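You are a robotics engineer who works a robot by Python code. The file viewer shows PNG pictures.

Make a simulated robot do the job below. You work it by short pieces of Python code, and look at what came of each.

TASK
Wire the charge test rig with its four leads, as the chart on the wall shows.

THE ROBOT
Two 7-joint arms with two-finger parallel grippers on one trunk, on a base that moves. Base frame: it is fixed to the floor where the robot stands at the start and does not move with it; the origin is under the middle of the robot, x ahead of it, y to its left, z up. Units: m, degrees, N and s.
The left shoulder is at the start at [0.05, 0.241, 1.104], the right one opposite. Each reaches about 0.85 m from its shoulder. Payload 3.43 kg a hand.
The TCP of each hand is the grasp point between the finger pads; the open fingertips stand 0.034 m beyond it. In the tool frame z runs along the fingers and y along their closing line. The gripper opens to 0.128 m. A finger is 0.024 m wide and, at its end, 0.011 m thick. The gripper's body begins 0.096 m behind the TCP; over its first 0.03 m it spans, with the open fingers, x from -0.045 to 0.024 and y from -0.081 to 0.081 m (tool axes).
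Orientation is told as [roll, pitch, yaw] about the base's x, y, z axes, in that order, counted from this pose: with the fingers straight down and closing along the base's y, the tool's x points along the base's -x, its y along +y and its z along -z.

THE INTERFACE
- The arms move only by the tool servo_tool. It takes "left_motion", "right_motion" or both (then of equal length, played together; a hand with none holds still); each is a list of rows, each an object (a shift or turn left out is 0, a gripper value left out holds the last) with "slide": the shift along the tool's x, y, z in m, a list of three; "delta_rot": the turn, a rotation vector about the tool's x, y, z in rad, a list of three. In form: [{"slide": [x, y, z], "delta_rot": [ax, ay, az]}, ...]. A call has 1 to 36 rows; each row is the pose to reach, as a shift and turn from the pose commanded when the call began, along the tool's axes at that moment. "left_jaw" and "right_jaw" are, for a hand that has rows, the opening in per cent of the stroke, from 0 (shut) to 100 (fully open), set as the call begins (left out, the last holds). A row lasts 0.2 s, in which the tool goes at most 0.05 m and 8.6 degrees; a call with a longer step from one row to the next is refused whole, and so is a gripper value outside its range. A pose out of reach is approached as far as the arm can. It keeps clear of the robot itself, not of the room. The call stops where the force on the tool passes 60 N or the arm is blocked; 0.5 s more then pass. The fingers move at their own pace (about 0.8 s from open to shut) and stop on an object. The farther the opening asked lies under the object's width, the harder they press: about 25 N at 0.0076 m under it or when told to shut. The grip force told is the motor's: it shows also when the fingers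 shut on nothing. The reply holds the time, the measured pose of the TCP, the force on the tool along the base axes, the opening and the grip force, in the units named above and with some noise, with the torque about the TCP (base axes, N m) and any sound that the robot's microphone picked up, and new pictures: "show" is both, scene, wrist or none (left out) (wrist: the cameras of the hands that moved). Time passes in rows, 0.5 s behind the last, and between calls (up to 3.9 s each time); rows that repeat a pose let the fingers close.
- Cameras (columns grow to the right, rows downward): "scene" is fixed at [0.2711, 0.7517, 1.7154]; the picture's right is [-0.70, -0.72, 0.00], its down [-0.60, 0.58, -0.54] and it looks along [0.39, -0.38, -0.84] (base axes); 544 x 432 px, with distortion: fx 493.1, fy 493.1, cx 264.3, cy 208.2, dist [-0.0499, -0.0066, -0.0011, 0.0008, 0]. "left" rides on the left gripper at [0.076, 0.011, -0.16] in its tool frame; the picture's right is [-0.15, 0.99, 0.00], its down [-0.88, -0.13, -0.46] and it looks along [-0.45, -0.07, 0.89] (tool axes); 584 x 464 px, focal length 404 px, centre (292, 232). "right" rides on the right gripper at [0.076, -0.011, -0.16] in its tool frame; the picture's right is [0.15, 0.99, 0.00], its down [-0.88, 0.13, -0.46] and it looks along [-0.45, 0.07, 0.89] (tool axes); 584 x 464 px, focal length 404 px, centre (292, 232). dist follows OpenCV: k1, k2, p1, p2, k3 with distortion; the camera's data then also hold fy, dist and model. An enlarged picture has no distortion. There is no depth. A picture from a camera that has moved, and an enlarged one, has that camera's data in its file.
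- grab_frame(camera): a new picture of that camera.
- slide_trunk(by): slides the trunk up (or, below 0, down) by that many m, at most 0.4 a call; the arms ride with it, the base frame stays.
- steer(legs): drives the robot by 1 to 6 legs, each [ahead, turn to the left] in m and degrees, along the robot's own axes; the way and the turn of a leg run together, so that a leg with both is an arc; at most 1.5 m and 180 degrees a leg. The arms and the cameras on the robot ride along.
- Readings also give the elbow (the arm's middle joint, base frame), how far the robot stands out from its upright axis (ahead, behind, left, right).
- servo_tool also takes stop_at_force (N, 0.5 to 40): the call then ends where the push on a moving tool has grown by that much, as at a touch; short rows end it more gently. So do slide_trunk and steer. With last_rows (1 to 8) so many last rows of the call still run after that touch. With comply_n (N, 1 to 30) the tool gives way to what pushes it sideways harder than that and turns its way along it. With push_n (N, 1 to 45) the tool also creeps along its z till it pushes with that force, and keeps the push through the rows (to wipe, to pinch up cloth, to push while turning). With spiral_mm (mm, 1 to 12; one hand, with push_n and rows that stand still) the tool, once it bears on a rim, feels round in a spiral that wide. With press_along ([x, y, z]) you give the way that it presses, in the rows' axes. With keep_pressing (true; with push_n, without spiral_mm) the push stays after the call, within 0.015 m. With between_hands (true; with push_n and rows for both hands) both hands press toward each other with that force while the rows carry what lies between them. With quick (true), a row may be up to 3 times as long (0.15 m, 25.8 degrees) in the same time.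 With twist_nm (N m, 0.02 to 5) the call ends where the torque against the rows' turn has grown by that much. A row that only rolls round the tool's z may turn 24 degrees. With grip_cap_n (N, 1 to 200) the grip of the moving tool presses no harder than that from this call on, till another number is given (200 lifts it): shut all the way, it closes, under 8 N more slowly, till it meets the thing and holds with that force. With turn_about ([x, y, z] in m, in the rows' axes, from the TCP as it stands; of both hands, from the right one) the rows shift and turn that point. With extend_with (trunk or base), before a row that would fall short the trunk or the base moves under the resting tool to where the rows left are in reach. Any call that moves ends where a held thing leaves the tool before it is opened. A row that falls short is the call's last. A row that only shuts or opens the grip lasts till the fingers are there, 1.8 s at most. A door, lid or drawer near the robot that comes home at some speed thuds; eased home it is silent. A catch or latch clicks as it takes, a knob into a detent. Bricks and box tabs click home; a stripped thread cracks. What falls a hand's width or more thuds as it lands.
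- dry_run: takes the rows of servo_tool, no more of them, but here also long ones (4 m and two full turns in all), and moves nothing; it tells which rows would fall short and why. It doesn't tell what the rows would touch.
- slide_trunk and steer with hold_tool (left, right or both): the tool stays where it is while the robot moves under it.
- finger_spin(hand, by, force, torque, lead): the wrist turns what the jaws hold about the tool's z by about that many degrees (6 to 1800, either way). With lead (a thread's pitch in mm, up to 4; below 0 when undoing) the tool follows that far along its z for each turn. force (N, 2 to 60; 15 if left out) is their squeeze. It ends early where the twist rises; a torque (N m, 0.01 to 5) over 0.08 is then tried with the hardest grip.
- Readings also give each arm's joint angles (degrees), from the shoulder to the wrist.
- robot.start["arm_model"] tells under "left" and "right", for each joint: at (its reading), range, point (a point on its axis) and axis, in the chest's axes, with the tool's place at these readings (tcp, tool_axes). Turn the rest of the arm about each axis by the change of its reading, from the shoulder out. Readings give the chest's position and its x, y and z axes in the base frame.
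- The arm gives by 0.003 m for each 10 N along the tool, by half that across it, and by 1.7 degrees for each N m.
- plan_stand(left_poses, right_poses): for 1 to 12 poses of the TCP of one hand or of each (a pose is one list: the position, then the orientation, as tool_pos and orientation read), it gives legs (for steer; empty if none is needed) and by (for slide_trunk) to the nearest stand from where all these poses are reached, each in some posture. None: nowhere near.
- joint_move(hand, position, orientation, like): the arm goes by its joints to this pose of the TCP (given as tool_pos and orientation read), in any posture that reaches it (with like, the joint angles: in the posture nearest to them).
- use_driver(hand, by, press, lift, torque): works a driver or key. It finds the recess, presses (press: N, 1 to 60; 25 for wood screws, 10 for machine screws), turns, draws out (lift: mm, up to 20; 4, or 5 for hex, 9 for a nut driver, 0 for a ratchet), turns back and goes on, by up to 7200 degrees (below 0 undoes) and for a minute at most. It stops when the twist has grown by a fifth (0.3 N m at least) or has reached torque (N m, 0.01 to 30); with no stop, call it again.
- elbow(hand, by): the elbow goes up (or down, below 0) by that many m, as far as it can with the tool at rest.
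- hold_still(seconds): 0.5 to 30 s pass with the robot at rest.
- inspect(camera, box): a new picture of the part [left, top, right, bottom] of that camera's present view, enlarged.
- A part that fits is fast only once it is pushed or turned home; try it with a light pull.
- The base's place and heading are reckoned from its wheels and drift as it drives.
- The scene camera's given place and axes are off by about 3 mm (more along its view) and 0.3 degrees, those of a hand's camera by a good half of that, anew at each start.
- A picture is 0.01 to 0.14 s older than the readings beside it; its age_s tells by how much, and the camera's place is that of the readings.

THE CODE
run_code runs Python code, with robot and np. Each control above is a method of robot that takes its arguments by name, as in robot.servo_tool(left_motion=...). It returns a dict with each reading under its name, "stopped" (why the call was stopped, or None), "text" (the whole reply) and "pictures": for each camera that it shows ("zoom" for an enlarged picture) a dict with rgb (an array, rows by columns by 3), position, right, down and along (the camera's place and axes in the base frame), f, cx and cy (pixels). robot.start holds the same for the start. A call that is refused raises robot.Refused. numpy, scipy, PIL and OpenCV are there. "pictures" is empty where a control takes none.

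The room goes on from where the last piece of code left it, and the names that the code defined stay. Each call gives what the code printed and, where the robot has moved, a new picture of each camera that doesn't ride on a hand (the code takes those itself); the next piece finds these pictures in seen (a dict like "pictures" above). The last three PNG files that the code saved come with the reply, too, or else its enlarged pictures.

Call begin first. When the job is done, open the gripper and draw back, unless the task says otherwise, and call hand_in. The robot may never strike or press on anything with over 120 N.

Request:
begin()

```text
The code runs in /workdir/runs/start0.
time_s: 0.0
left_tool_pos: [0.3049, 0.3718, 1.1555]
left_orientation: [-0.1, 0.1, 0.0]
left_ft_force: [0.3, 0.5, 0.0]
left_torque: [0.02, -0.03, 0.02]
left_width: 0.1282
left_finger_force: 0.0
left_joint angles: [7.4, 126.7, 23.5, 104.1, 135.1, -106.1, 26.3]
left_elbow: [0.046, 0.4829, 1.2965]
right_tool_pos: [0.3708, 0.0365, 1.1774]
right_orientation: [0.0, 0.1, 0.0]
right_ft_force: [-0.4, -1.1, 0.4]
right_torque: [-0.01, -0.01, 0.02]
right_width: 0.128
right_finger_force: 0.1
right_joint angles: [123.2, 0.3, -73.3, 68.8, 117.8, -115.2, 79.8]
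right_elbow: [0.3049, -0.2234, 1.281]
trunk travel left (down, up): [-0.275, 0.126]
robot x, y, heading: [-0.002, 0.0028, -0.1]
stands out: [0.416, 0.28, 0.558, 0.296]
chest position: [0.0004, -0.0003, 1.1043]
chest axes: [[1.0, 0.0, 0.0], [0.0, 1.0, 0.0], [0.0, 0.0, 1.0]]
at 0 s; pictures: scene
```

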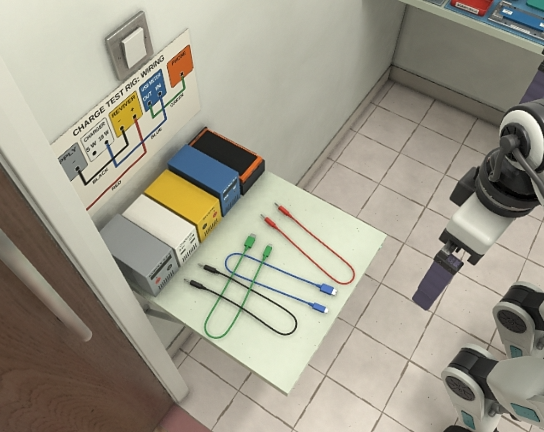

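```python
from PIL import Image
import json
print(robot.start.keys())
print(robot.start['text'] if 'text' in robot.start else '')
print(robot.start['arm_model'])
def save(p,name):
    Image.fromarray(p['rgb']).save(name)
r=robot.inspect(camera='scene',box=[40,20,210,220]); save(r['pictures']['zoom'],'a.png')
print({k:v for k,v in r['pictures']['zoom'].items() if k!='rgb'}, r['pictures']['zoom']['rgb'].shape)
r=robot.inspect(camera='scene',box=[90,120,280,300]); save(r['pictures']['zoom'],'b.png')
r=robot.inspect(camera='scene',box=[170,190,380,360]); save(r['pictures']['zoom'],'c.png')
```

```text
dict_keys(['stopped', 'text', 'time_s', 'left_tool_pos', 'left_orientation', 'left_ft_force', 'left_torque', 'left_width', 'left_finger_force', 'left_joint angles', 'left_elbow', 'right_tool_pos', 'right_orientation', 'right_ft_force', 'right_torque', 'right_width', 'right_finger_force', 'right_joint angles', 'right_elbow', 'trunk travel left (down, up)', 'robot x, y, heading', 'stands out', 'chest position', 'chest axes', 'pictures', 'arm_model'])
time_s: 0.0
left_tool_pos: [0.3049, 0.3718, 1.1555]
left_orientation: [-0.1, 0.1, 0.0]
left_ft_force: [0.3, 0.5, 0.0]
left_torque: [0.02, -0.03, 0.02]
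left_width: 0.1282
left_finger_force: 0.0
left_joint angles: [7.4, 126.7, 23.5, 104.1, 135.1, -106.1, 26.3]
left_elbow: [0.046, 0.4829, 1.2965]
right_tool_pos: [0.3708, 0.0365, 1.1774]
right_orientation: [0.0, 0.1, 0.0]
right_ft_force: [-0.4, -1.1, 0.4]
right_torque: [-0.01, -0.01, 0.02]
right_width: 0.128
right_finger_force: 0.1
right_joint angles: [123.2, 0.3, -73.3, 68.8, 117.8, -115.2, 79.8]
right_elbow: [0.3049, -0.2234, 1.281]
trunk travel left (down, up): [-0.275, 0.126]
robot x, y, heading: [-0.002, 0.0028, -0.1]
stands out: [0.416, 0.28, 0.558, 0.296]
chest position: [0.0004, -0.0003, 1.1043]
chest axes: [[1.0, 0.0, 0.0], [0.0, 1.0, 0.0], [0.0, 0.0, 1.0]]
{'left': {'at': [7.37, 126.7, 23.49, 104.06, 135.09, -106.1, 26.31], 'range': [[-66.0, 170.0], [-23.0, 147.0], [-147.0, 147.0], [2.0, 144.0], [-164.0, 164.0], [-115.0, 115.0], [-172.0, 172.0]], 'point': [[0.05, 0.1767, 0.0], [0.05, 0.2411, 0.0], [0.0429, 0.3157, 0.0551], [0.0436, 0.4849, 0.1924], [0.129, 0.4585, 0.2327], [0.3047, 0.3716, 0.2893], [0.3047, 0.3716, 0.2343]], 'axis': [[0.0, -1.0, 0.0], [0.9917, 0.0, 0.1282], [0.0766, -0.8018, -0.5926], [0.4895, 0.5481, -0.6782], [-0.8612, 0.4258, -0.2775], [-0.4432, -0.8964, 0.0], [-0.0001, 0.0, 1.0]], 'slides': [False, False, False, False, False, False, False], 'tcp': [0.3047, 0.3716, 0.0533], 'tool_axes': [[-1.0, -0.0001, -0.0001], [-0.0001, 1.0, 0.0], [0.0001, 0.0, -1.0]]}, 'right': {'at': [123.22, 0.29, -73.27, 68.78, 117.82, -115.17, 79.85], 'range': [[-66.0, 170.0], [-23.0, 147.0], [-147.0, 147.0], [2.0, 144.0], [-164.0, 164.0], [-115.0, 115.0], [-172.0, 172.0]], 'point': [[0.05, -0.1768, 0.0], [0.05, -0.2412, 0.0], [0.1278, -0.2416, 0.0509], [0.3063, -0.2236, 0.1747], [0.3383, -0.1451, 0.224], [0.3709, 0.0367, 0.3107], [0.3709, 0.0367, 0.2557]], 'axis': [[0.0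, -1.0, 0.0], [0.5478, 0.0, -0.8366], [0.8366, -0.0051, 0.5478], [-0.5259, -0.2878, 0.8004], [0.1596, 0.8909, 0.4252], [0.9843, -0.1764, 0.0001], [0.0001, -0.0001, -1.0]], 'slides': [False, False, False, False, False, False, False], 'tcp': [0.3709, 0.0366, 0.0747], 'tool_axes': [[-1.0, 0.0002, -0.0001], [0.0002, 1.0, -0.0001], [0.0001, -0.0001, -1.0]]}}
{'position': array([0.2711, 0.7517, 1.7154]), 'right': array([-0.6957, -0.7183,  0.    ]), 'down': array([-0.6023,  0.5834, -0.5449]), 'along': array([ 0.3914, -0.3791, -0.8385]), 'f': 1053.7, 'cx': 574.4, 'cy': 409.4, 'age_s': 0.03} (435, 544, 3)
at 0 s; pictures: a.png, b.png, c.png
```

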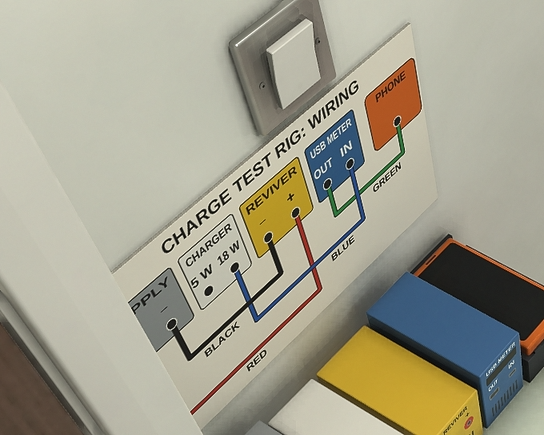

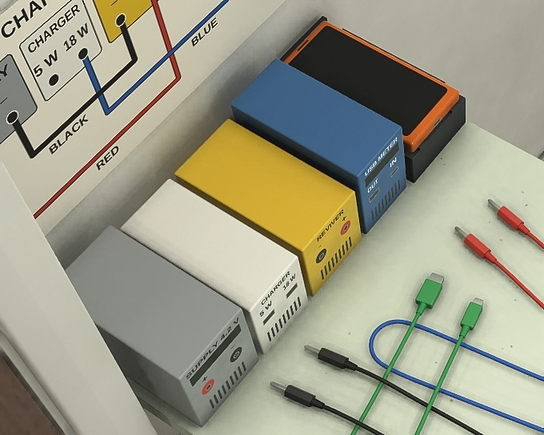

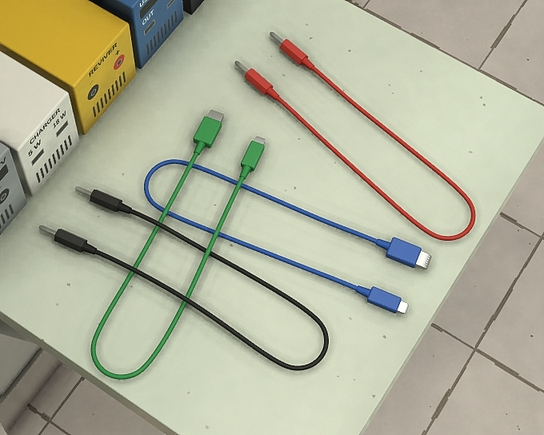

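```python
import cv2
from scipy.spatial.transform import Rotation as Rot
np.set_printoptions(precision=4,suppress=True)
S0=robot.start['pictures']['scene']
print({k:v for k,v in S0.items() if k!='rgb'})
def ray(p,u,v):
    if 'dist' in p and p['dist'] is not None:
        K=np.array([[p['f'],0,p['cx']],[0,p.get('fy',p['f']),p['cy']],[0,0,1]])
        x,y=cv2.undistortPoints(np.array([[[u,v]]],float),K,np.array(p['dist'],float))[0,0]
    else:
        x=(u-p['cx'])/p['f'];y=(v-p['cy'])/p['f']
    d=np.array(p['along'])+x*np.array(p['right'])+y*np.array(p['down'])
    return np.array(p['position'],float),d/np.linalg.norm(d)
def onz(p,u,v,z):
    o,d=ray(p,u,v); return o+d*(z-o[2])/d[2]
for z in (0.7,0.8,0.9):
    print(z,[onz(S0,*uv,z) for uv in [(290,393),(387,235),(152,300),(265,172),(155,292),(243,190)]])
L=robot.grab_frame(camera='left')['pictures']['left'];save(L,'a.png')
R=robot.grab_frame(camera='right')['pictures']['right'];save(R,'b.png')
print({k:v for k,v in L.items() if k!='rgb'})
print({k:v for k,v in R.items() if k!='rgb'})
```

```text
{'position': array([0.2711, 0.7517, 1.7154]), 'right': array([-0.6957, -0.7183,  0.    ]), 'down': array([-0.6023,  0.5834, -0.5449]), 'along': array([ 0.3914, -0.3791, -0.8385]), 'f': 493.1, 'cx': 264.3, 'cy': 208.2, 'fy': 493.1, 'dist': array([-0.0499, -0.0066, -0.0011,  0.0008,  0.    ]), 'model': 'radial', 'age_s': 0.03}
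0.7 [array([0.3948, 0.5609, 0.7   ]), array([0.4874, 0.136 , 0.7   ]), array([0.7439, 0.6379, 0.7   ]), array([0.8238, 0.2139, 0.7   ]), array([0.7545, 0.6215, 0.7   ]), array([0.8216, 0.2931, 0.7   ])]
0.8 [array([0.3826, 0.5797, 0.8   ]), array([0.4661, 0.1966, 0.8   ]), array([0.6973, 0.6491, 0.8   ]), array([0.7694, 0.2668, 0.8   ]), array([0.7069, 0.6344, 0.8   ]), array([0.7674, 0.3383, 0.8   ])]
0.9 [array([0.3704, 0.5985, 0.9   ]), array([0.4448, 0.2573, 0.9   ]), array([0.6508, 0.6603, 0.9   ]), array([0.7149, 0.3198, 0.9   ]), array([0.6593, 0.6472, 0.9   ]), array([0.7132, 0.3834, 0.9   ])]
{'position': array([0.2286, 0.3826, 1.3147]), 'right': array([0.1467, 0.9891, 0.0001]), 'down': array([ 0.8802, -0.1306,  0.4562]), 'along': array([ 0.4513, -0.0668, -0.8899]), 'f': 403.7, 'cx': 292.0, 'cy': 232.0, 'age_s': 0.028}
{'position': array([0.2946, 0.0252, 1.3382]), 'right': array([-0.1451,  0.9894, -0.002 ]), 'down': array([0.8809, 0.1301, 0.455 ]), 'along': array([ 0.4504,  0.0643, -0.8905]), 'f': 403.7, 'cx': 292.0, 'cy': 232.0, 'age_s': 0.033}
at 0 s; pictures: a.png, b.png
```

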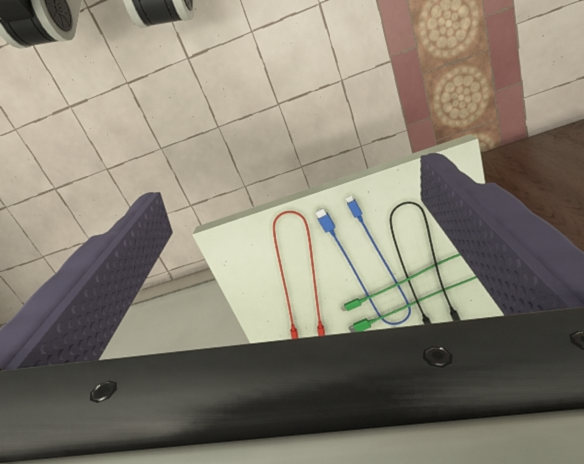

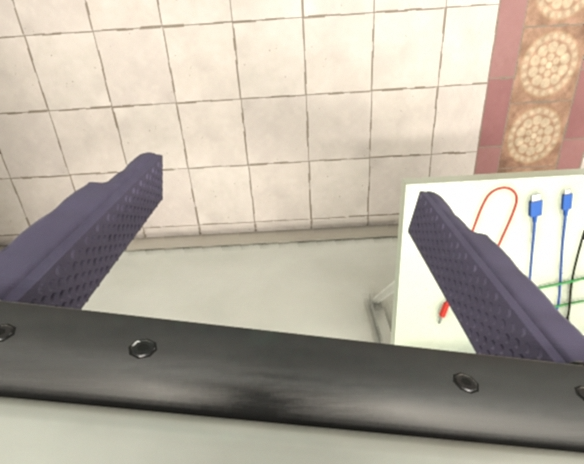

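```python
def tri(obs):
    A=np.zeros((3,3));b=np.zeros(3);rs=[]
    for p,u,v in obs:
        o,d=ray(p,u,v);M=np.eye(3)-np.outer(d,d);A+=M;b+=M@o;rs.append((o,M))
    X=np.linalg.solve(A,b)
    return X,[round(float(np.linalg.norm(M@(X-o)))*1000,1) for o,M in rs]
def proj(p,X):
    d=np.array(X)-p['position']
    z=d@p['along']
    return np.array([p['cx']+p['f']*(d@p['right'])/z,p['cy']+p['f']*(d@p['down'])/z])
print(tri([(S0,387,235),(L,193,232),(R,405,183)]))
print(tri([(S0,290,393),(L,478,139)]))
print(tri([(S0,327,289),(L,326,223),(R,535,208)]))
print(tri([(S0,318,307),(L,355,210),(R,567,202)]))
print(tri([(S0,250,241),(L,361,325)]))
print(tri([(S0,267,251),(L,352,304)]))
```

```text
(array([0.4629, 0.2063, 0.8131]), [1.5, 1.8, 0.5])
(array([0.38  , 0.5855, 0.8336]), [1.5, 1.5])
(array([0.4688, 0.3918, 0.8236]), [1.8, 2.3, 1.1])
(array([0.455 , 0.432 , 0.8235]), [1.1, 2.6, 1.7])
(array([0.648 , 0.4276, 0.8293]), [0.7, 0.7])
(array([0.6083, 0.4175, 0.8263]), [0.9, 0.9])
at 0 s; pictures: none, as the robot has not moved
```

```python
R0=np.diag([-1.,1,-1])
def Rof(rpy): return Rot.from_euler('xyz',rpy,degrees=True).as_matrix()@R0
def rpyof(Rm): return Rot.from_matrix(Rm@R0.T).as_euler('xyz',degrees=True)
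ST=dict(robot.start)
def upd(r):
    for k,v in r.items():
        if k not in('pictures','text'): ST[k]=v
    return r
def pose(h): return np.array(ST[h+'_tool_pos'],float),Rof(ST[h+'_orientation'])
def rows_to(p0,Ra,p1,Rb,step=0.03,astep=6,n=None):
    dp=Ra.T@(np.array(p1)-p0); rv=Rot.from_matrix(Ra.T@Rb).as_rotvec()
    if n is None: n=int(max(1,np.ceil(np.linalg.norm(dp)/step),np.ceil(np.degrees(np.linalg.norm(rv))/astep)))
    return [{'slide':(dp*(i+1)/n).tolist(),'delta_rot':(rv*(i+1)/n).tolist()} for i in range(n)]
def brief(h):
    print(h,'t',ST['time_s'],'pos',ST[h+'_tool_pos'],'rpy',ST[h+'_orientation'],'F',ST[h+'_ft_force'],'w',ST[h+'_width'],'g',ST[h+'_finger_force'],'stop',ST['stopped'])
def move(h,p,rpy=None,Rm=None,jaw=None,step=0.03,astep=6,quiet=False,**kw):
    p0,Ra=pose(h)
    Rb=Rm if Rm is not None else (Rof(rpy) if rpy is not None else Ra)
    rows=rows_to(p0,Ra,p,Rb,step,astep)
    a={h+'_motion':rows}
    if jaw is not None: a[h+'_jaw']=jaw
    r=upd(robot.servo_tool(**a,**kw))
    if not quiet: brief(h)
    return r
def dry(h,p,rpy):
    p0,Ra=pose(h)
    r=robot.dry_run(**{h+'_motion':rows_to(p0,Ra,p,Rof(rpy))}); print(r['text'])
def grab(c): return robot.grab_frame(camera=c)['pictures'][c]
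def zoom(c,box): return robot.inspect(camera=c,box=[int(round(b)) for b in box])['pictures']['zoom']
print(onz(S0,185,398,0),onz(S0,390,80,0),onz(S0,165,430,0))
dry('left',[0.48,0.40,1.08],[0,-35,12])
```

```text
[0.7123 0.6941 0.    ] [ 1.1842 -1.012   0.    ] [ 0.6792  0.8056 -0.    ]
every row is in reach
at 0 s; pictures: scene
```

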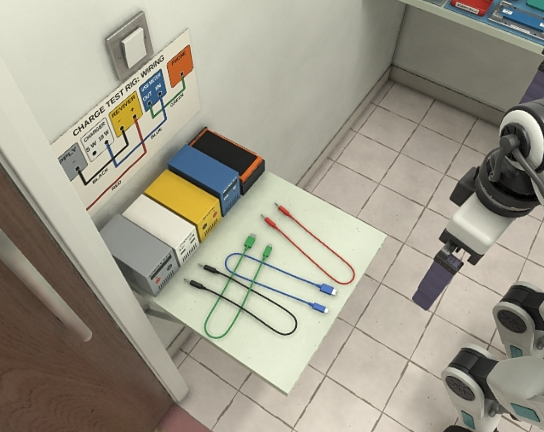

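```python
move('left',[0.46,0.40,1.10],[0,-45,12])
L=grab('left');save(L,'a.png')
```

```text
left t 2.1 pos [0.4616, 0.3983, 1.1025] rpy [0.2, -45.2, 12.0] F [0.0, -0.2, 0.7] w 0.1282 g 0.1 stop None
at 2 s; pictures: scene, a.png
```

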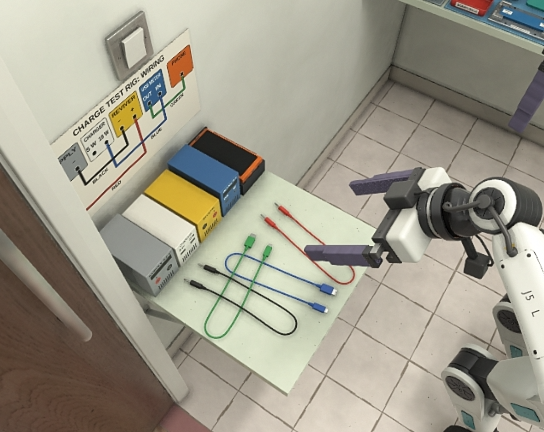

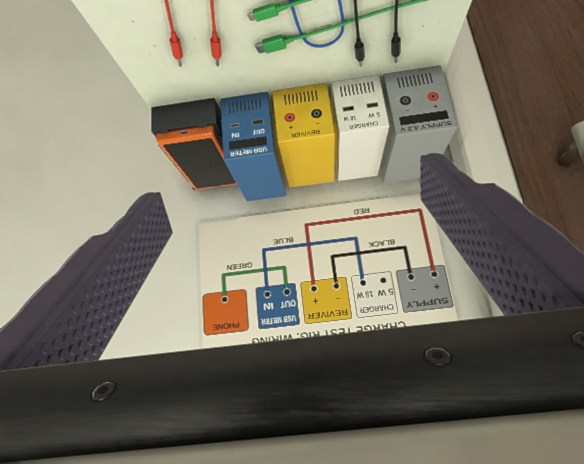

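```python
def saver(p,name):
    Image.fromarray(p['rgb'][::-1,::-1]).save(name)
L1=L
z1=zoom('left',[190,180,470,360]);saver(z1,'a.png')
z2=zoom('left',[145,70,305,190]);saver(z2,'b.png')
z3=zoom('left',[300,55,460,175]);saver(z3,'c.png')
print(z1['rgb'].shape)
```

```text
(464, 584, 3)
at 2 s; pictures: a.png, b.png, c.png
```

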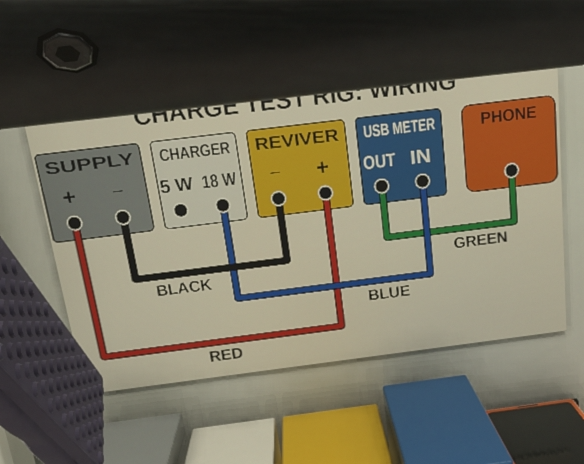

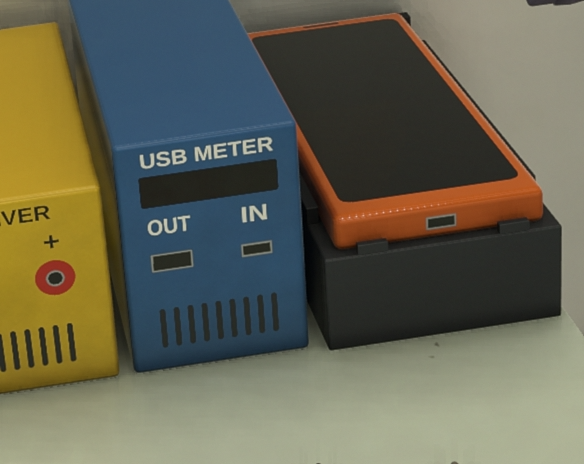

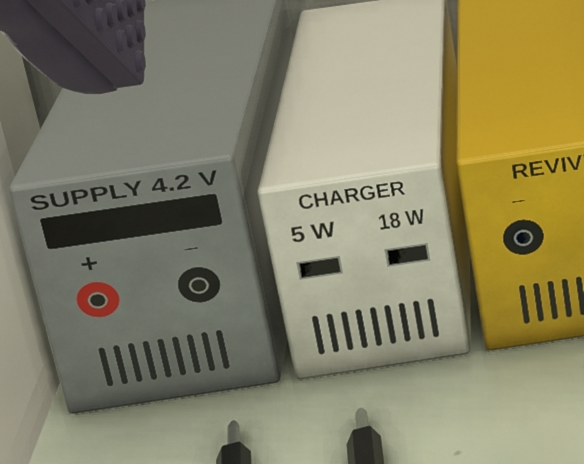

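```python
s1=zoom('scene',[135,215,225,305]);save(s1,'a.png')
s2=zoom('scene',[185,145,275,235]);save(s2,'b.png')
s3=zoom('scene',[180,225,300,345]);save(s3,'c.png')
```

```text
at 2 s; pictures: a.png, b.png, c.png
```

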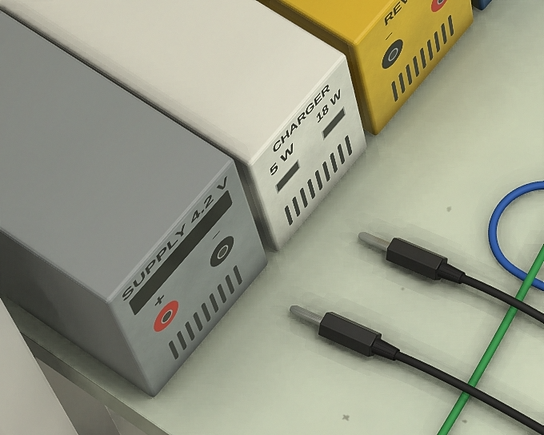

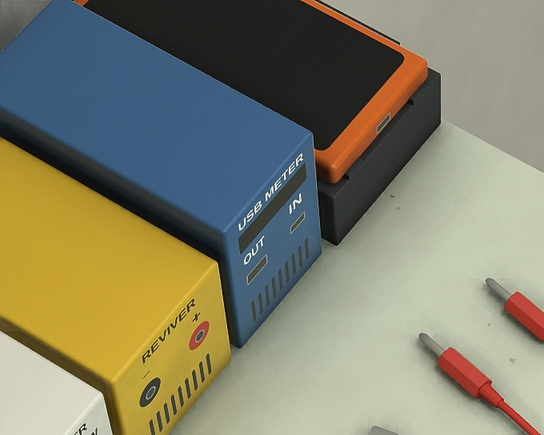

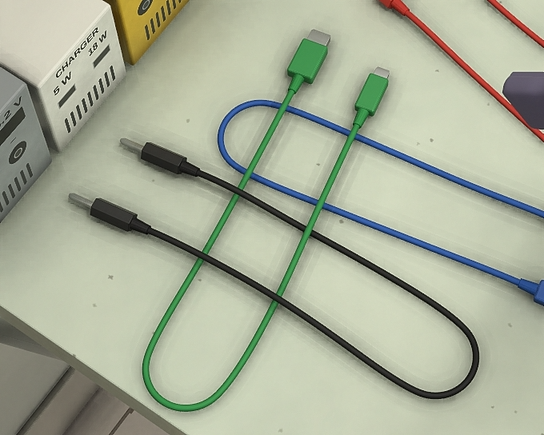

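```python
def fl(p,u,v): # coordinates read in an upright (turned) picture
    H,W=p['rgb'].shape[:2]; return (p,W-1-u,H-1-v)
obs={'S+':[(s1,166,316),fl(z3,97.5,300)],'S-':[(s1,222,250),fl(z3,198.5,285.5)],'5W':[(s1,288,176),fl(z3,319.5,267.5)],'18W':[(s1,333.5,124),fl(z3,407.5,255)],
'R-':[(s1,392.5,53),(s2,150.5,392),fl(z3,523,237.5)],'R+':[(s2,200,335.5),fl(z2,55,278)],'OUT':[(s2,257,269),fl(z2,172,261)],'IN':[(s2,297.5,222),fl(z2,256.5,248)],'PH':[(s2,383.5,123),fl(z2,441,221.5)]}
SK={}
for k,o in obs.items():
    SK[k],e=tri(o);print(k,SK[k],e)
P=np.array([SK[k] for k in SK])
c=np.polyfit(P[:-1,1],P[:-1,0],1);th=np.degrees(np.arctan(-c[0]));print(th)
def Rz(a): return Rot.from_euler('z',a,degrees=True).as_matrix()
for k in SK: print(k,Rz(th).T@SK[k])
for nm,o in {'supply bl':[(s1,153,396),fl(z3,69,411)],'supply tl':[(s1,108,301),fl(z3,12,190)],'meter br':[(s2,322,251),fl(z2,308,346)],'meter tr':[(s2,314,133),fl(z2,295,124)]}.items():
    X,e=tri(o);print(nm,Rz(th).T@X,e)
```

```text
S+ [0.6896 0.6247 0.8677] [0.2, 0.2]
S- [0.6968 0.5915 0.8675] [0.0, 0.0]
5W [0.7047 0.5515 0.8675] [0.3, 0.3]
18W [0.7111 0.5225 0.8667] [0.6, 0.6]
R- [0.7197 0.4835 0.8667] [0.1, 0.3, 0.3]
R+ [0.7264 0.4502 0.8666] [0.4, 0.4]
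OUT [0.7353 0.4102 0.8661] [0.4, 0.4]
IN [0.7415 0.3809 0.8661] [0.5, 0.5]
PH [0.7551 0.3163 0.8655] [0.7, 0.7]
12.025713792468608
S+ [0.8046 0.4673 0.8677]
S- [0.8047 0.4333 0.8675]
5W [0.8042 0.3926 0.8675]
18W [0.8044 0.3629 0.8667]
R- [0.8046 0.3229 0.8667]
R+ [0.8043 0.289  0.8666]
OUT [0.8046 0.248  0.8661]
IN [0.8046 0.2181 0.8661]
PH [0.8045 0.1521 0.8655]
supply bl [0.8053 0.4863 0.825 ] [0.3, 0.3]
supply tl [0.806  0.4859 0.9128] [0.3, 0.3]
meter br [0.8056 0.2015 0.8222] [0.2, 0.2]
meter tr [0.805  0.2017 0.9118] [0.5, 0.5]
at 2 s; pictures: none, as the robot has not moved
```

```python
for z in (0.3,0.45,0.6,0.8): print(z,onz(S0,445,378,z),onz(S0,495,315,z))
print(ST['stands out'])
move('left',[0.30,0.30,1.10],[0,20,0])
print(ST['stands out'])
L=grab('left');save(L,'a.png')
r=robot.plan_stand(left_poses=[[0.66,0.62,0.90,0,-15,12],[0.73,0.31,0.90,0,-15,12],[0.6,0.42,0.855,0,-15,-70],[0.47,0.39,0.855,0,-15,180]]);print(r['text'])
```

```text
0.3 [0.1647 0.1437 0.3   ] [ 0.1663 -0.1218  0.3   ]
0.45 [0.176  0.2081 0.45  ] [ 0.1774 -0.0292  0.45  ]
0.6 [0.1873 0.2726 0.6   ] [0.1885 0.0634 0.6   ]
0.8 [0.2023 0.3585 0.8   ] [0.2033 0.1868 0.8   ]
[0.507, 0.28, 0.597, 0.297]
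left t 5.0 pos [0.298, 0.3028, 1.0988] rpy [-0.2, 19.8, -0.4] F [0.3, -0.5, 0.0] w 0.1282 g 0.1 stop None
[0.434, 0.28, 0.524, 0.296]
legs: [[0.0, 26.6], [0.1677, 0.0], [0.0, -26.6]]
by: 0.0
at 5 s; pictures: scene, a.png
```

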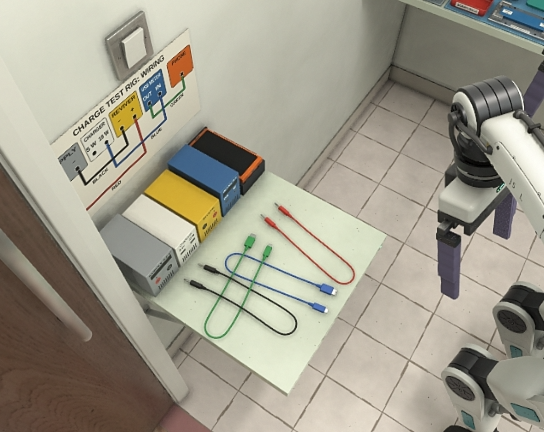

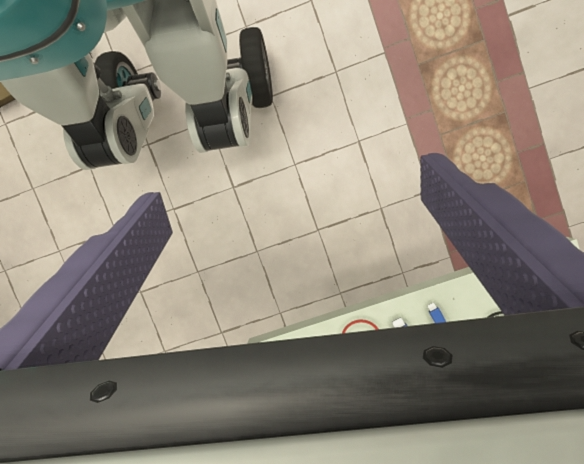

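```python
r=upd(robot.steer(legs=[[0,28],[0.20,0],[0,-16]]));print(r['text'])
```

```text
time_s: 9.0
left_tool_pos: [0.4074, 0.4496, 1.0996]
left_orientation: [-0.1, 19.9, 11.4]
left_ft_force: [-0.8, -0.8, 0.1]
left_torque: [0.01, -0.05, -0.02]
left_width: 0.1282
left_finger_force: 0.0
left_joint angles: [-12.2, 136.2, 28.7, 106.0, 146.5, -103.5, 32.4]
left_elbow: [0.1975, 0.5546, 1.3258]
right_tool_pos: [0.533, 0.2039, 1.1789]
right_orientation: [0.0, 0.1, 11.8]
right_ft_force: [1.1, -0.3, 0.4]
right_torque: [-0.03, 0.0, 0.01]
right_width: 0.128
right_finger_force: 0.0
right_joint angles: [123.2, 0.4, -73.2, 68.9, 117.8, -115.2, 79.9]
right_elbow: [0.5226, -0.0679, 1.2809]
trunk travel left (down, up): [-0.275, 0.126]
robot x, y, heading: [0.1748, 0.0943, 11.7]
stands out: [0.435, 0.28, 0.523, 0.296]
chest position: [0.1766, 0.0932, 1.1029]
chest axes: [[0.979, 0.204, 0.0002], [-0.204, 0.979, -0.0003], [-0.0002, 0.0003, 1.0]]
at 9 s; pictures: scene
```

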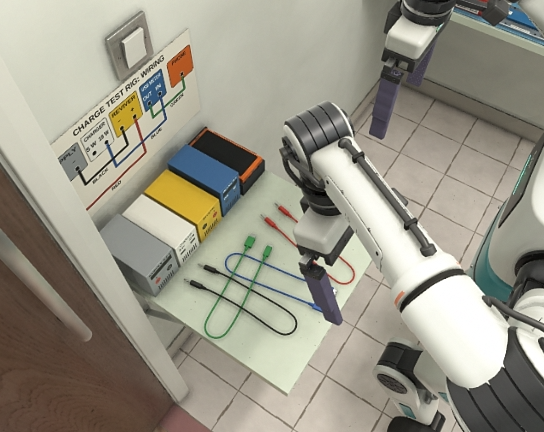

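```python
TH=12.0
def W(u,v,z): return Rz(TH)@np.array([u,v,z],float)
def U(p): return Rz(TH).T@np.array(p,float)
def brief(h):
    o=np.array(ST[h+'_orientation'])-[0,0,TH]
    print(h,'t',ST['time_s'],'uvz',U(ST[h+'_tool_pos']),'rpy',np.round(o,1),'F',np.round(U(ST[h+'_ft_force']),1),'w',ST[h+'_width'],'g',ST[h+'_finger_force'],'stop',ST['stopped'])
def go(h,uvz,rpy=None,**kw):
    return move(h,W(*uvz),None if rpy is None else [rpy[0],rpy[1],rpy[2]+TH],**kw)
def dgo(h,uvz,rpy): dry(h,W(*uvz),[rpy[0],rpy[1],rpy[2]+TH])
dgo('right',[0.66,0.0,0.97],[0,-70,70])
dgo('right',[0.66,-0.05,1.1],[0,-70,70])
dgo('left',[0.62,0.33,0.98],[0,0,0])
```

```text
every row is in reach
every row is in reach
every row is in reach
at 9 s; pictures: scene
```

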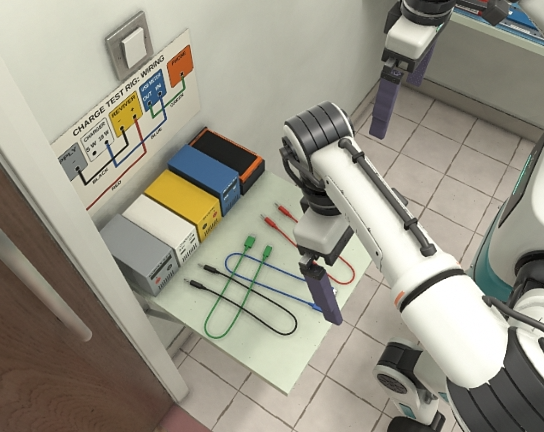

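```python
go('right',[0.64,0.0,1.10],[0,-70,70])
go('right',[0.66,0.02,0.98],[0,-70,70])
go('left',[0.62,0.32,1.0],[0,0,0])
print(ST['right_joint angles'],ST['left_joint angles'])
L=grab('left');saver(L,'a.png')
R=grab('right');saver(R,'b.png')
```

```text
right t 12.6 uvz [ 0.6389 -0.0001  1.0984] rpy [ -0.5 -70.   70.4] F [0.4 0.4 1.1] w 0.128 g 0.0 stop None
right t 14.2 uvz [0.6599 0.0194 0.9808] rpy [  0.5 -70.3  69.4] F [-0.6  0.9 -0.1] w 0.128 g 0.0 stop None
left t 16.0 uvz [0.6184 0.3231 1.0008] rpy [ 0.   0.1 -0.2] F [-0.5  0.4 -0.9] w 0.1282 g 0.1 stop None
[63.1, 55.4, -66.2, 118.4, 99.0, -30.1, -22.7] [-33.0, 135.5, 39.5, 106.1, 125.2, -77.9, 40.2]
at 16 s; pictures: scene, a.png, b.png
```

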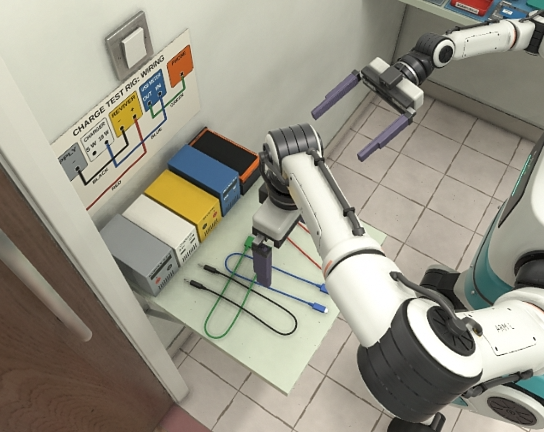

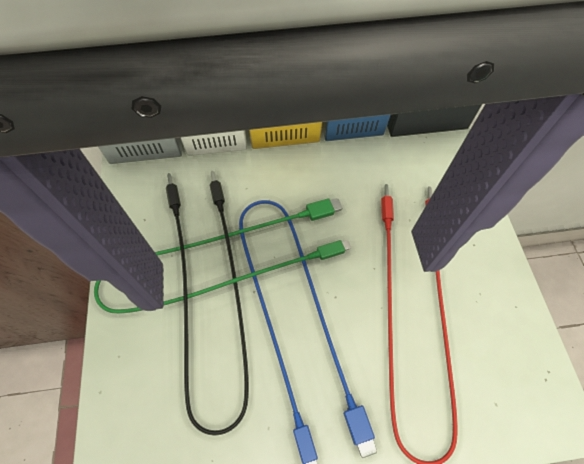

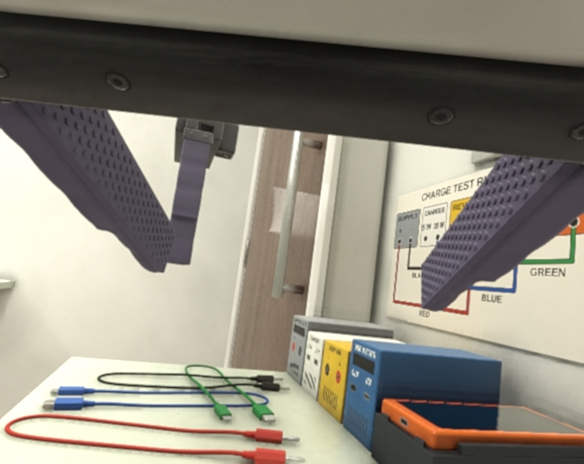

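```python
def zu(c,u,v,w=100):
    # zoom about a point given in upright (turned) picture coordinates
    u=583-u;v=463-v;h=w*464/584
    u=min(max(u,w/2),584-w/2);v=min(max(v,h/2),464-h/2)
    return zoom(c,[u-w/2,v-h/2,u+w/2,v+h/2])
a=zu('left',325,228);saver(a,'a.png')
b=zu('left',335,425);saver(b,'b.png')
c=zu('right',245,412);saver(c,'c.png')
```

```text
at 16 s; pictures: a.png, b.png, c.png
```

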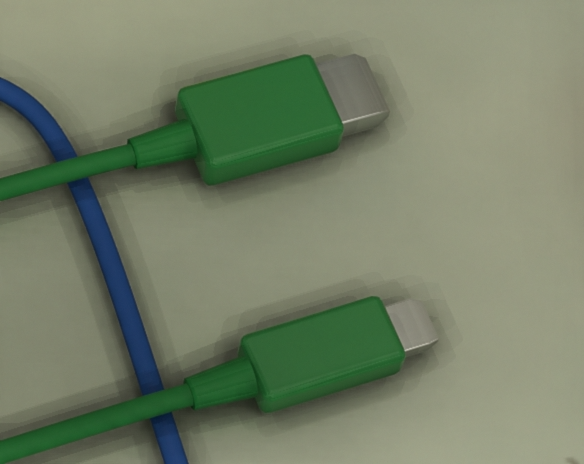

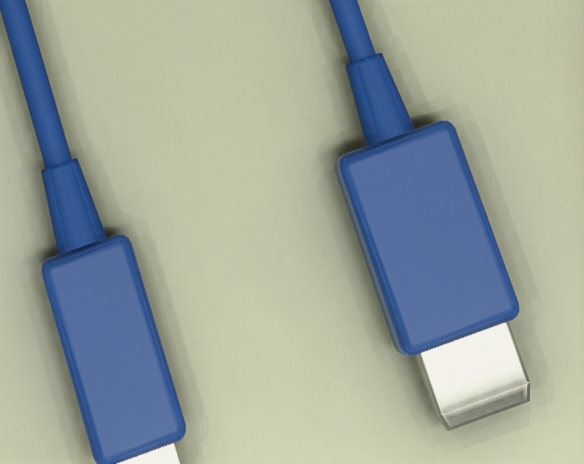

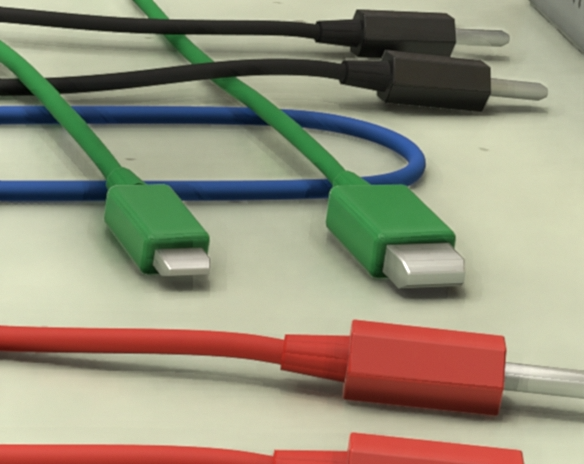

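```python
def still(h,jaw=None,n=2,**kw):
    a={h+'_motion':[{'slide':[0,0,0]}]*n}
    if jaw is not None:a[h+'_jaw']=jaw
    return upd(robot.servo_tool(**a,**kw))
still('left',jaw=10,n=5);brief('left')
for i in range(5):
    r=robot.grab_frame(camera='left');p=r['pictures']['left'];print(p['position'],p['along'],r.get('left_tool_pos'),r.get('left_orientation'))
for i in range(4):
    upd(robot.hold_still(seconds=0.5));brief('left')
L=grab('left');saver(L,'a.png')
b=zu('right',185,235,140);saver(b,'b.png')
c=zu('left',290,280,140);saver(c,'c.png')
```

```text
left t 17.9 uvz [0.6184 0.3232 1.0009] rpy [ 0.   0.  -0.1] F [ 0.3 -1.1 -0.1] w 0.0131 g 0.1 stop None
[0.4583 0.4393 1.1578] [ 0.4558  0.0274 -0.8897] None None
[0.4583 0.4393 1.1578] [ 0.4558  0.0274 -0.8897] None None
[0.4583 0.4393 1.1578] [ 0.4558  0.0274 -0.8897] None None
[0.4583 0.4393 1.1578] [ 0.4558  0.0274 -0.8897] None None
[0.4583 0.4393 1.1578] [ 0.4558  0.0274 -0.8897] None None
left t 18.4 uvz [0.6184 0.3232 1.0009] rpy [ 0.   0.  -0.1] F [ 0.4 -1.   0.3] w 0.0131 g 0.1 stop None
left t 18.9 uvz [0.6184 0.3232 1.0009] rpy [ 0.   0.  -0.1] F [-0.1 -0.2 -0.4] w 0.0131 g 0.0 stop None
left t 19.4 uvz [0.6184 0.3232 1.0009] rpy [ 0.   0.  -0.1] F [0.5 0.5 0.2] w 0.0131 g 0.0 stop None
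left t 19.9 uvz [0.6184 0.3232 1.0009] rpy [ 0.   0.  -0.1] F [ 0.   0.1 -0.1] w 0.0131 g 0.1 stop None
at 20 s; pictures: scene, a.png, b.png, c.png
```

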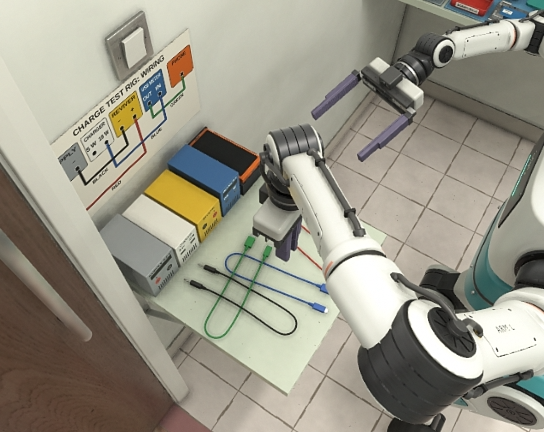

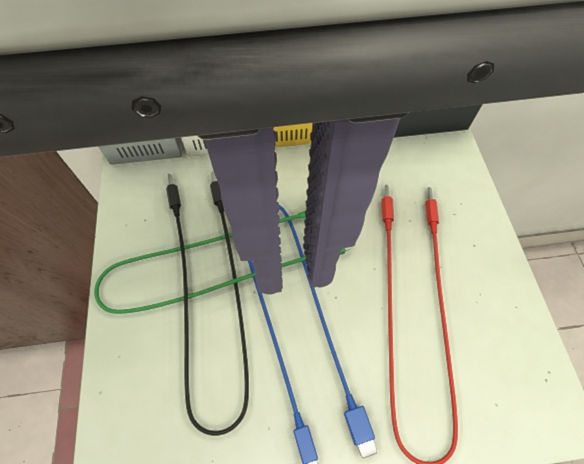

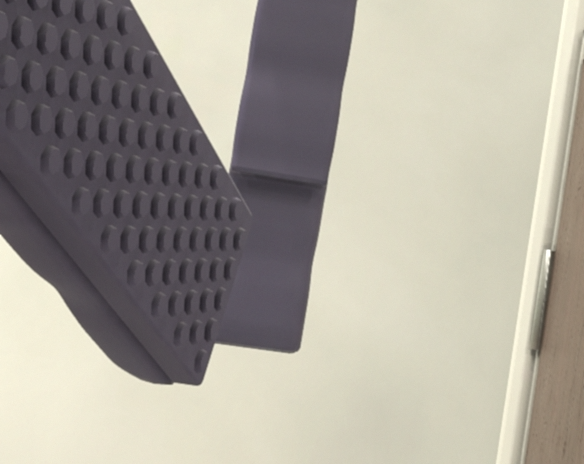

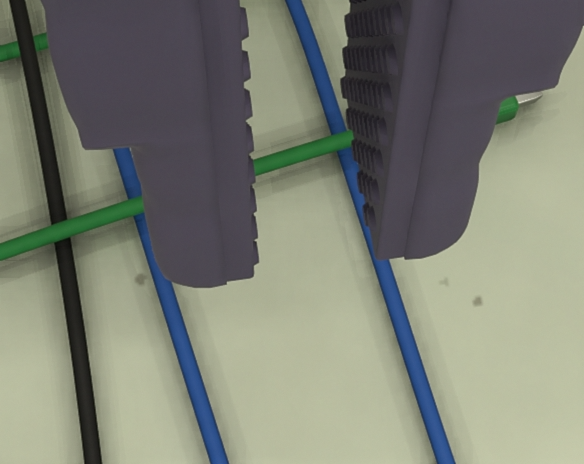

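```python
def zat(c,X,w=None,full=None):
    p=full or grab(c)
    u,v=proj(p,X); H,Wd=p['rgb'].shape[:2]
    w=w or Wd/6; h=w*H/Wd
    u=min(max(u,w/2),Wd-w/2);v=min(max(v,h/2),H-h/2)
    return zoom(c,[u-w/2,v-h/2,u+w/2,v+h/2])
def camtool(h,p):
    t,Rm=pose(h); C=np.array([p['right'],p['down'],p['along']]).T
    return Rm.T@(p['position']-t),Rm.T@C
print(camtool('left',L))
still('left',jaw=100,n=5)
CAL=[]
for uvz,rpy in [([0.70,0.38,0.98],[0,-20,0]),([0.69,0.37,0.93],[0,-50,0]),([0.70,0.33,0.97],[0,-30,25]),([0.70,0.42,0.97],[0,-30,-25]),([0.75,0.38,0.98],[0,-10,0]),([0.66,0.38,1.05],[0,-45,0])]:
    go('left',uvz,rpy); upd(robot.hold_still(seconds=0.5))
    f=grab('left')
    e={'full':f,'pose':pose('left')}
    for k in('S+','R+'): e[k]=zat('left',SK[k],full=f)
    CAL.append(e)
def sheet(ims,name,cols=3,sc=0.5,flip=True):
    ims=[(i['rgb'] if isinstance(i,dict) else i) for i in ims]
    ims=[cv2.resize(np.ascontiguousarray(i[::-1,::-1] if flip else i),(int(584*sc),int(464*sc)),interpolation=cv2.INTER_AREA) for i in ims]
    while len(ims)%cols: ims.append(ims[0]*0)
    Image.fromarray(np.vstack([np.hstack(ims[i:i+cols]) for i in range(0,len(ims),cols)])).save(name)
sheet([e['full'] for e in CAL],'a.png',sc=0.6)
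sheet([e[k] for k in('S+','R+') for e in CAL],'b.png',cols=4)
```

```text
(array([ 0.0788,  0.0111, -0.1569]), array([[-0.1468, -0.8801, -0.4517],
       [ 0.9892, -0.1306, -0.0672],
       [ 0.0002, -0.4566,  0.8897]]))
left t 23.4 uvz [0.7003 0.3781 0.9804] rpy [ -0.2 -19.8   0.1] F [0.1 0.5 0.1] w 0.1278 g 0.2 stop None
left t 25.5 uvz [0.6901 0.3705 0.929 ] rpy [  0.3 -50.2  -0.2] F [ 0.5 -0.3  0.9] w 0.1278 g 0.2 stop None
left t 27.6 uvz [0.701  0.3281 0.9705] rpy [ -0.3 -29.8  25.4] F [-0.4 -0.1  0.3] w 0.1278 g 0.0 stop None
left t 30.3 uvz [0.6995 0.4203 0.9691] rpy [  0.2 -30.2 -25.4] F [ 0.1  0.1 -0.6] w 0.1278 g 0.0 stop None
left t 32.4 uvz [0.7516 0.3802 0.9813] rpy [ 0.1 -9.7  0. ] F [-0.9 -0.2 -0.7] w 0.1278 g 0.2 stop None
left t 34.5 uvz [0.6596 0.3795 1.0483] rpy [ -0.1 -45.    0. ] F [0.  0.  0.7] w 0.1278 g 0.1 stop None
at 35 s; pictures: scene, a.png, b.png
```

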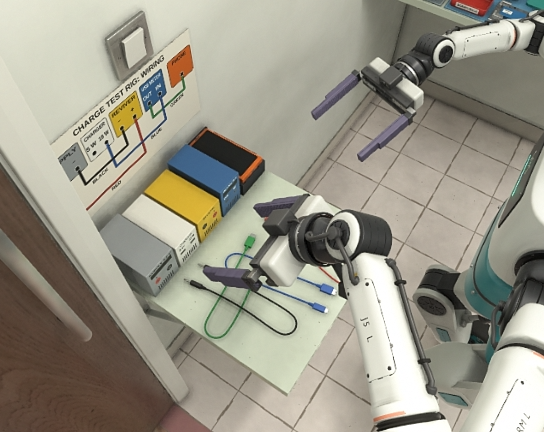

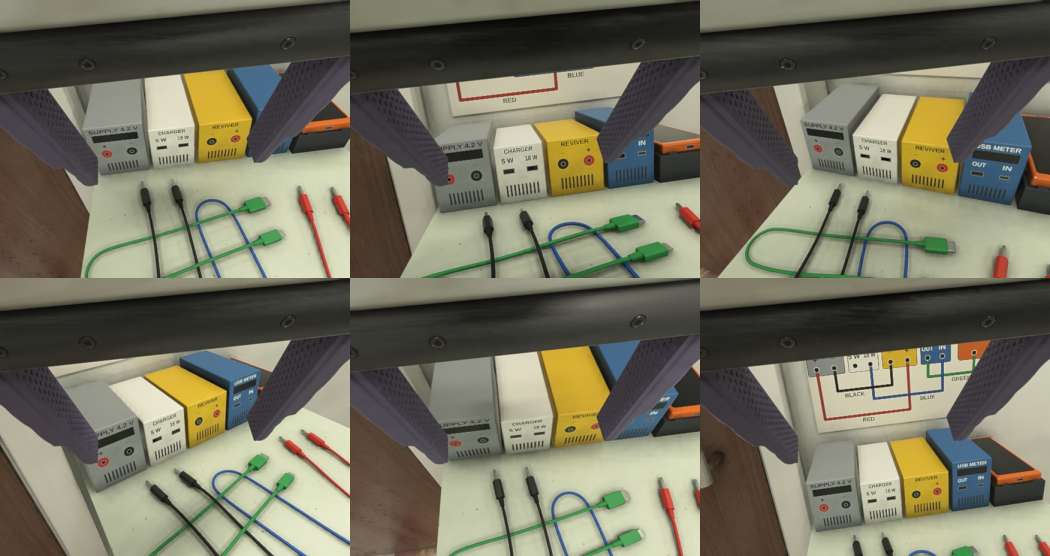

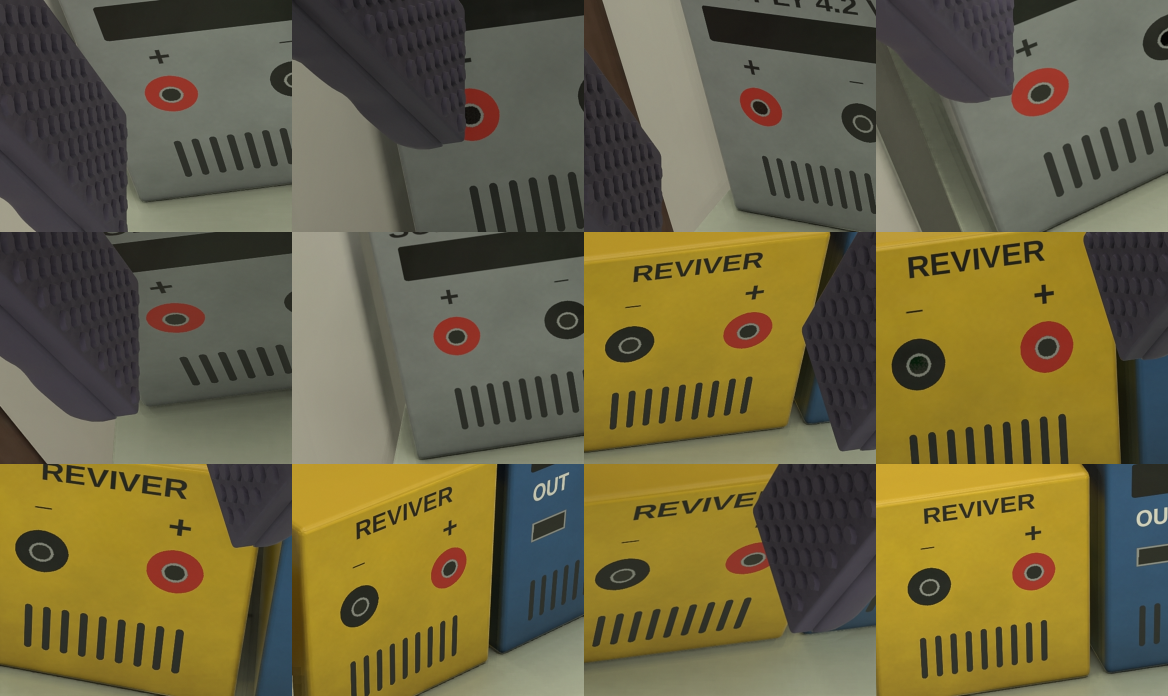

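```python
from scipy.optimize import least_squares
def ring(p,kind,near=None):
    im=p['rgb'].astype(float)
    if kind=='red': m=(im[...,0]>1.9*im[...,1])&(im[...,0]>80)&(im[...,2]>0.55*im[...,1])
    else: m=(im.max(2)<62)
    cs,_=cv2.findContours(m.astype(np.uint8),cv2.RETR_EXTERNAL,cv2.CHAIN_APPROX_NONE)
    best=None
    for c in cs:
        if len(c)<60: continue
        e=cv2.fitEllipse(c);ar=cv2.contourArea(c);q=ar/(np.pi*e[1][0]*e[1][1]/4)
        (x,y),(A,B),an=e;t=np.radians(an);d=c[:,0]-[x,y]
        rr=np.hypot((d@[np.cos(t),np.sin(t)])/(A/2),(d@[-np.sin(t),np.cos(t)])/(B/2))
        if rr.std()>0.02 or min(A,B)/max(A,B)<0.2: continue
        dd=np.hypot(x-near[0],y-near[1]) if near is not None else -ar
        if best is None or dd<best[0]: best=(dd,x,y)
    return None if best is None or best[0]>120 else best[1:]
OB=[]
for i,e in enumerate(CAL):
    t,Rm=e['pose'];p=e['full'];print(Rm.T@(p['position']-t))
    for zk,k,kind in(('S+','S+','red'),('R+','R+','red'),('R+','R-','blk')):
        c=ring(e[zk],kind,proj(e[zk],SK[k]))
        if c: OB.append((k,i,e[zk],c))
print([(k,i) for k,i,_,_ in OB])
for k in('S+','R+','R-'):
    X,er=tri([(p,*c) for kk,i,p,c in OB if kk==k]);print(k,U(X),er)
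def corr(p,x):
    C=np.array([p['right'],p['down'],p['along']]).T
    C2=C@Rot.from_rotvec(x[3:6]).as_matrix()
    q=dict(p);q['position']=p['position']+C@x[:3];q['right'],q['down'],q['along']=C2.T
    return q
keys=['S+','R+','R-']
def res(x):
    out=[]
    for k,i,p,c in OB:
        X=x[6+3*keys.index(k):][:3];q=corr(p,x)
        out+=list((proj(q,X)-c)/p['f']*((X-q['position'])@q['along'])/0.0001)
    return np.r_[out,x[:3]/0.002,x[3:6]/0.003]
s=least_squares(res,np.r_[np.zeros(6),np.concatenate([SK[k] for k in keys])],x_scale=0.001)
print(s.x[:3]*1000,np.degrees(s.x[3:6]));print(np.round(s.fun,1))
for j,k in enumerate(keys):print(k,U(s.x[6+3*j:][:3]))
print(np.sqrt(np.diag(np.linalg.inv(s.jac.T@s.jac)))*1000)
```

```text
[ 0.077   0.0112 -0.1576]
[ 0.0796  0.0095 -0.1597]
[ 0.0766  0.0129 -0.159 ]
[ 0.078   0.0093 -0.1601]
[ 0.0781  0.0105 -0.1587]
[ 0.0775  0.0122 -0.16  ]
[('S+', 0), ('R+', 0), ('R-', 0), ('R+', 1), ('R-', 1), ('S+', 2), ('R+', 2), ('R-', 2), ('S+', 3), ('R+', 3), ('R-', 3), ('S+', 4), ('R-', 4), ('S+', 5), ('R+', 5), ('R-', 5)]
S+ [0.8123 0.4617 0.866 ] [0.7, 0.4, 1.0, 1.0, 1.6]
R+ [0.8097 0.2821 0.8651] [1.1, 1.5, 0.7, 1.3, 1.5]
R- [0.8107 0.3159 0.8649] [1.0, 1.3, 0.8, 1.4, 0.9, 1.6]
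[ 4.186  -3.2633  5.2168] [ 0.5854 -0.4065 -0.7619]
[-3.9 -0.6 -2.9 -2.8 -4.4 -3.1  1.3  2.6  0.3  3.8  2.   5.1  0.2 -1.9
 -0.6 -1.3 -1.4 -5.5  4.7  1.8  2.   0.5 -0.1  2.3  6.   1.1  0.6 -0.2
 -1.5 -0.9 -2.5 -1.1  2.1 -1.6  2.6  3.4 -2.4 -4.4]
S+ [0.81   0.4628 0.8587]
R+ [0.8092 0.2845 0.8596]
R- [0.8092 0.3184 0.8595]
[0.4211 0.312  0.358  0.9181 1.2127 0.7331 0.1713 0.1713 0.2826 0.1892
 0.1812 0.2566 0.1503 0.1644 0.2345]
at 35 s; pictures: none, as the robot has not moved
```

```python
def Cm(p): return np.array([p['right'],p['down'],p['along']]).T
Cn=CAL[0]['pose'][1].T@Cm(CAL[0]['full'])
for e in CAL:
    t,Rm=e['pose'];p=e['full']
    print(np.degrees(Rot.from_matrix(Cn.T@Rm.T@Cm(p)).as_rotvec()), (p['position']-(t+Rm@np.array([0.076,0.011,-0.16])))*1000, e['S+']['position']-p['position'], Cm(e['S+'])[0]-Cm(p)[0], e['S+']['f'],p['f'])
def viaT(p,i):
    t,Rm=CAL[i]['pose'];q=dict(p);q['position']=t+Rm@np.array([0.076,0.011,-0.16]);q['right'],q['down'],q['along']=(Rm@Cn).T;return q
OB0=OB
OB=[(k,i,viaT(p,i),c) for k,i,p,c in OB0]
for k in('S+','R+','R-'):
    X,er=tri([(p,*c) for kk,i,p,c in OB if kk==k]);print(k,U(X),er)
s=least_squares(res,np.r_[np.zeros(6),np.concatenate([SK[k] for k in keys])],x_scale=0.001)
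print(s.x[:3]*1000,np.degrees(s.x[3:6]));print(np.round(s.fun,1))
for j,k in enumerate(keys):print(k,U(s.x[6+3*j:][:3]))
```

```text
[0. 0. 0.] [-0.1568  0.1387 -2.5785] [0. 0. 0.] [0. 0. 0.] 2406.0 403.7
[-0.1099  0.1382 -0.0397] [-1.7078 -1.8887 -2.9741] [0. 0. 0.] [0. 0. 0.] 2401.8 403.7
[ 0.089  -0.0292  0.0328] [-1.1734  1.5305 -1.1206] [0. 0. 0.] [0. 0. 0.] 2401.8 403.7
[0.0583 0.0263 0.0844] [-2.163  -1.2219 -0.9023] [0. 0. 0.] [0. 0. 0.] 2430.8 403.7
[ 0.1117  0.1398 -0.0561] [-1.7371 -0.8319 -1.6509] [0. 0. 0.] [0. 0. 0.] 2406.0 403.7
[0.0647 0.1394 0.01  ] [-1.3416  0.9168 -1.0653] [0. 0. 0.] [0. 0. 0.] 2430.8 403.7
S+ [0.8158 0.4617 0.8658] [0.8, 0.6, 0.5, 1.1, 1.0]
R+ [0.8126 0.281  0.8657] [0.6, 0.5, 0.2, 0.4, 0.7]
R- [0.8136 0.3151 0.8655] [0.4, 0.8, 0.2, 0.6, 0.9, 0.9]
[-0.2017 -2.507   3.4465] [-0.0224  0.061   0.0182]
[-7.6  0.8  1.4 -0.3 -0.8  0.3 -7.5  0.6 -9.1  0.8 -3.   1.   3.3  1.7
  1.4  1.9  3.3  1.6  3.  -0.   2.7  0.9  4.3 -6.2  6.  -3.1  2.7  0.9
  0.  -0.8 -0.   0.  -0.1 -1.3  1.7 -0.1  0.4  0.1]
S+ [0.8149 0.4612 0.864 ]
R+ [0.8123 0.2821 0.8637]
R- [0.8128 0.316  0.8638]
at 35 s; pictures: none, as the robot has not moved
```

```python
XC=s.x[:6].copy()
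def fix(p):
    t,Rm=pose('left');q=dict(p);q['position']=t+Rm@np.array([0.076,0.011,-0.16]);q['right'],q['down'],q['along']=(Rm@Cn).T
    return corr(q,XC)
for j,k in enumerate(keys): SK[k]=s.x[6+3*j:][:3].copy()
V={'S+':0.4612,'S-':0.4275,'5W':0.3865,'18W':0.3565,'R-':0.316,'R+':0.2821,'OUT':0.2412,'IN':0.2113,'PH':0.1453}
SK0=dict(SK)
def face_u(v): return 0.8125+(v-0.29)*0.012
for k in V: SK[k]=W(face_u(V[k]),V[k],0.8638)
sheet([CAL[2]['full'],CAL[5]['full']],'a.png',cols=2,sc=1)
go('left',[0.745,0.41,0.93],[0,-12,0],jaw=35);upd(robot.hold_still(seconds=0.5))
L=fix(grab('left'));saver(L,'b.png')
a=fix(zat('left',W(0.765,0.41,0.825),w=150));saver(a,'c.png')
```

```text
left t 36.6 uvz [0.7445 0.4123 0.931 ] rpy [  0.  -11.7   0.3] F [-0.3  0.6  0.5] w 0.045 g 0.1 stop None
at 37 s; pictures: scene, a.png, b.png, c.png
```

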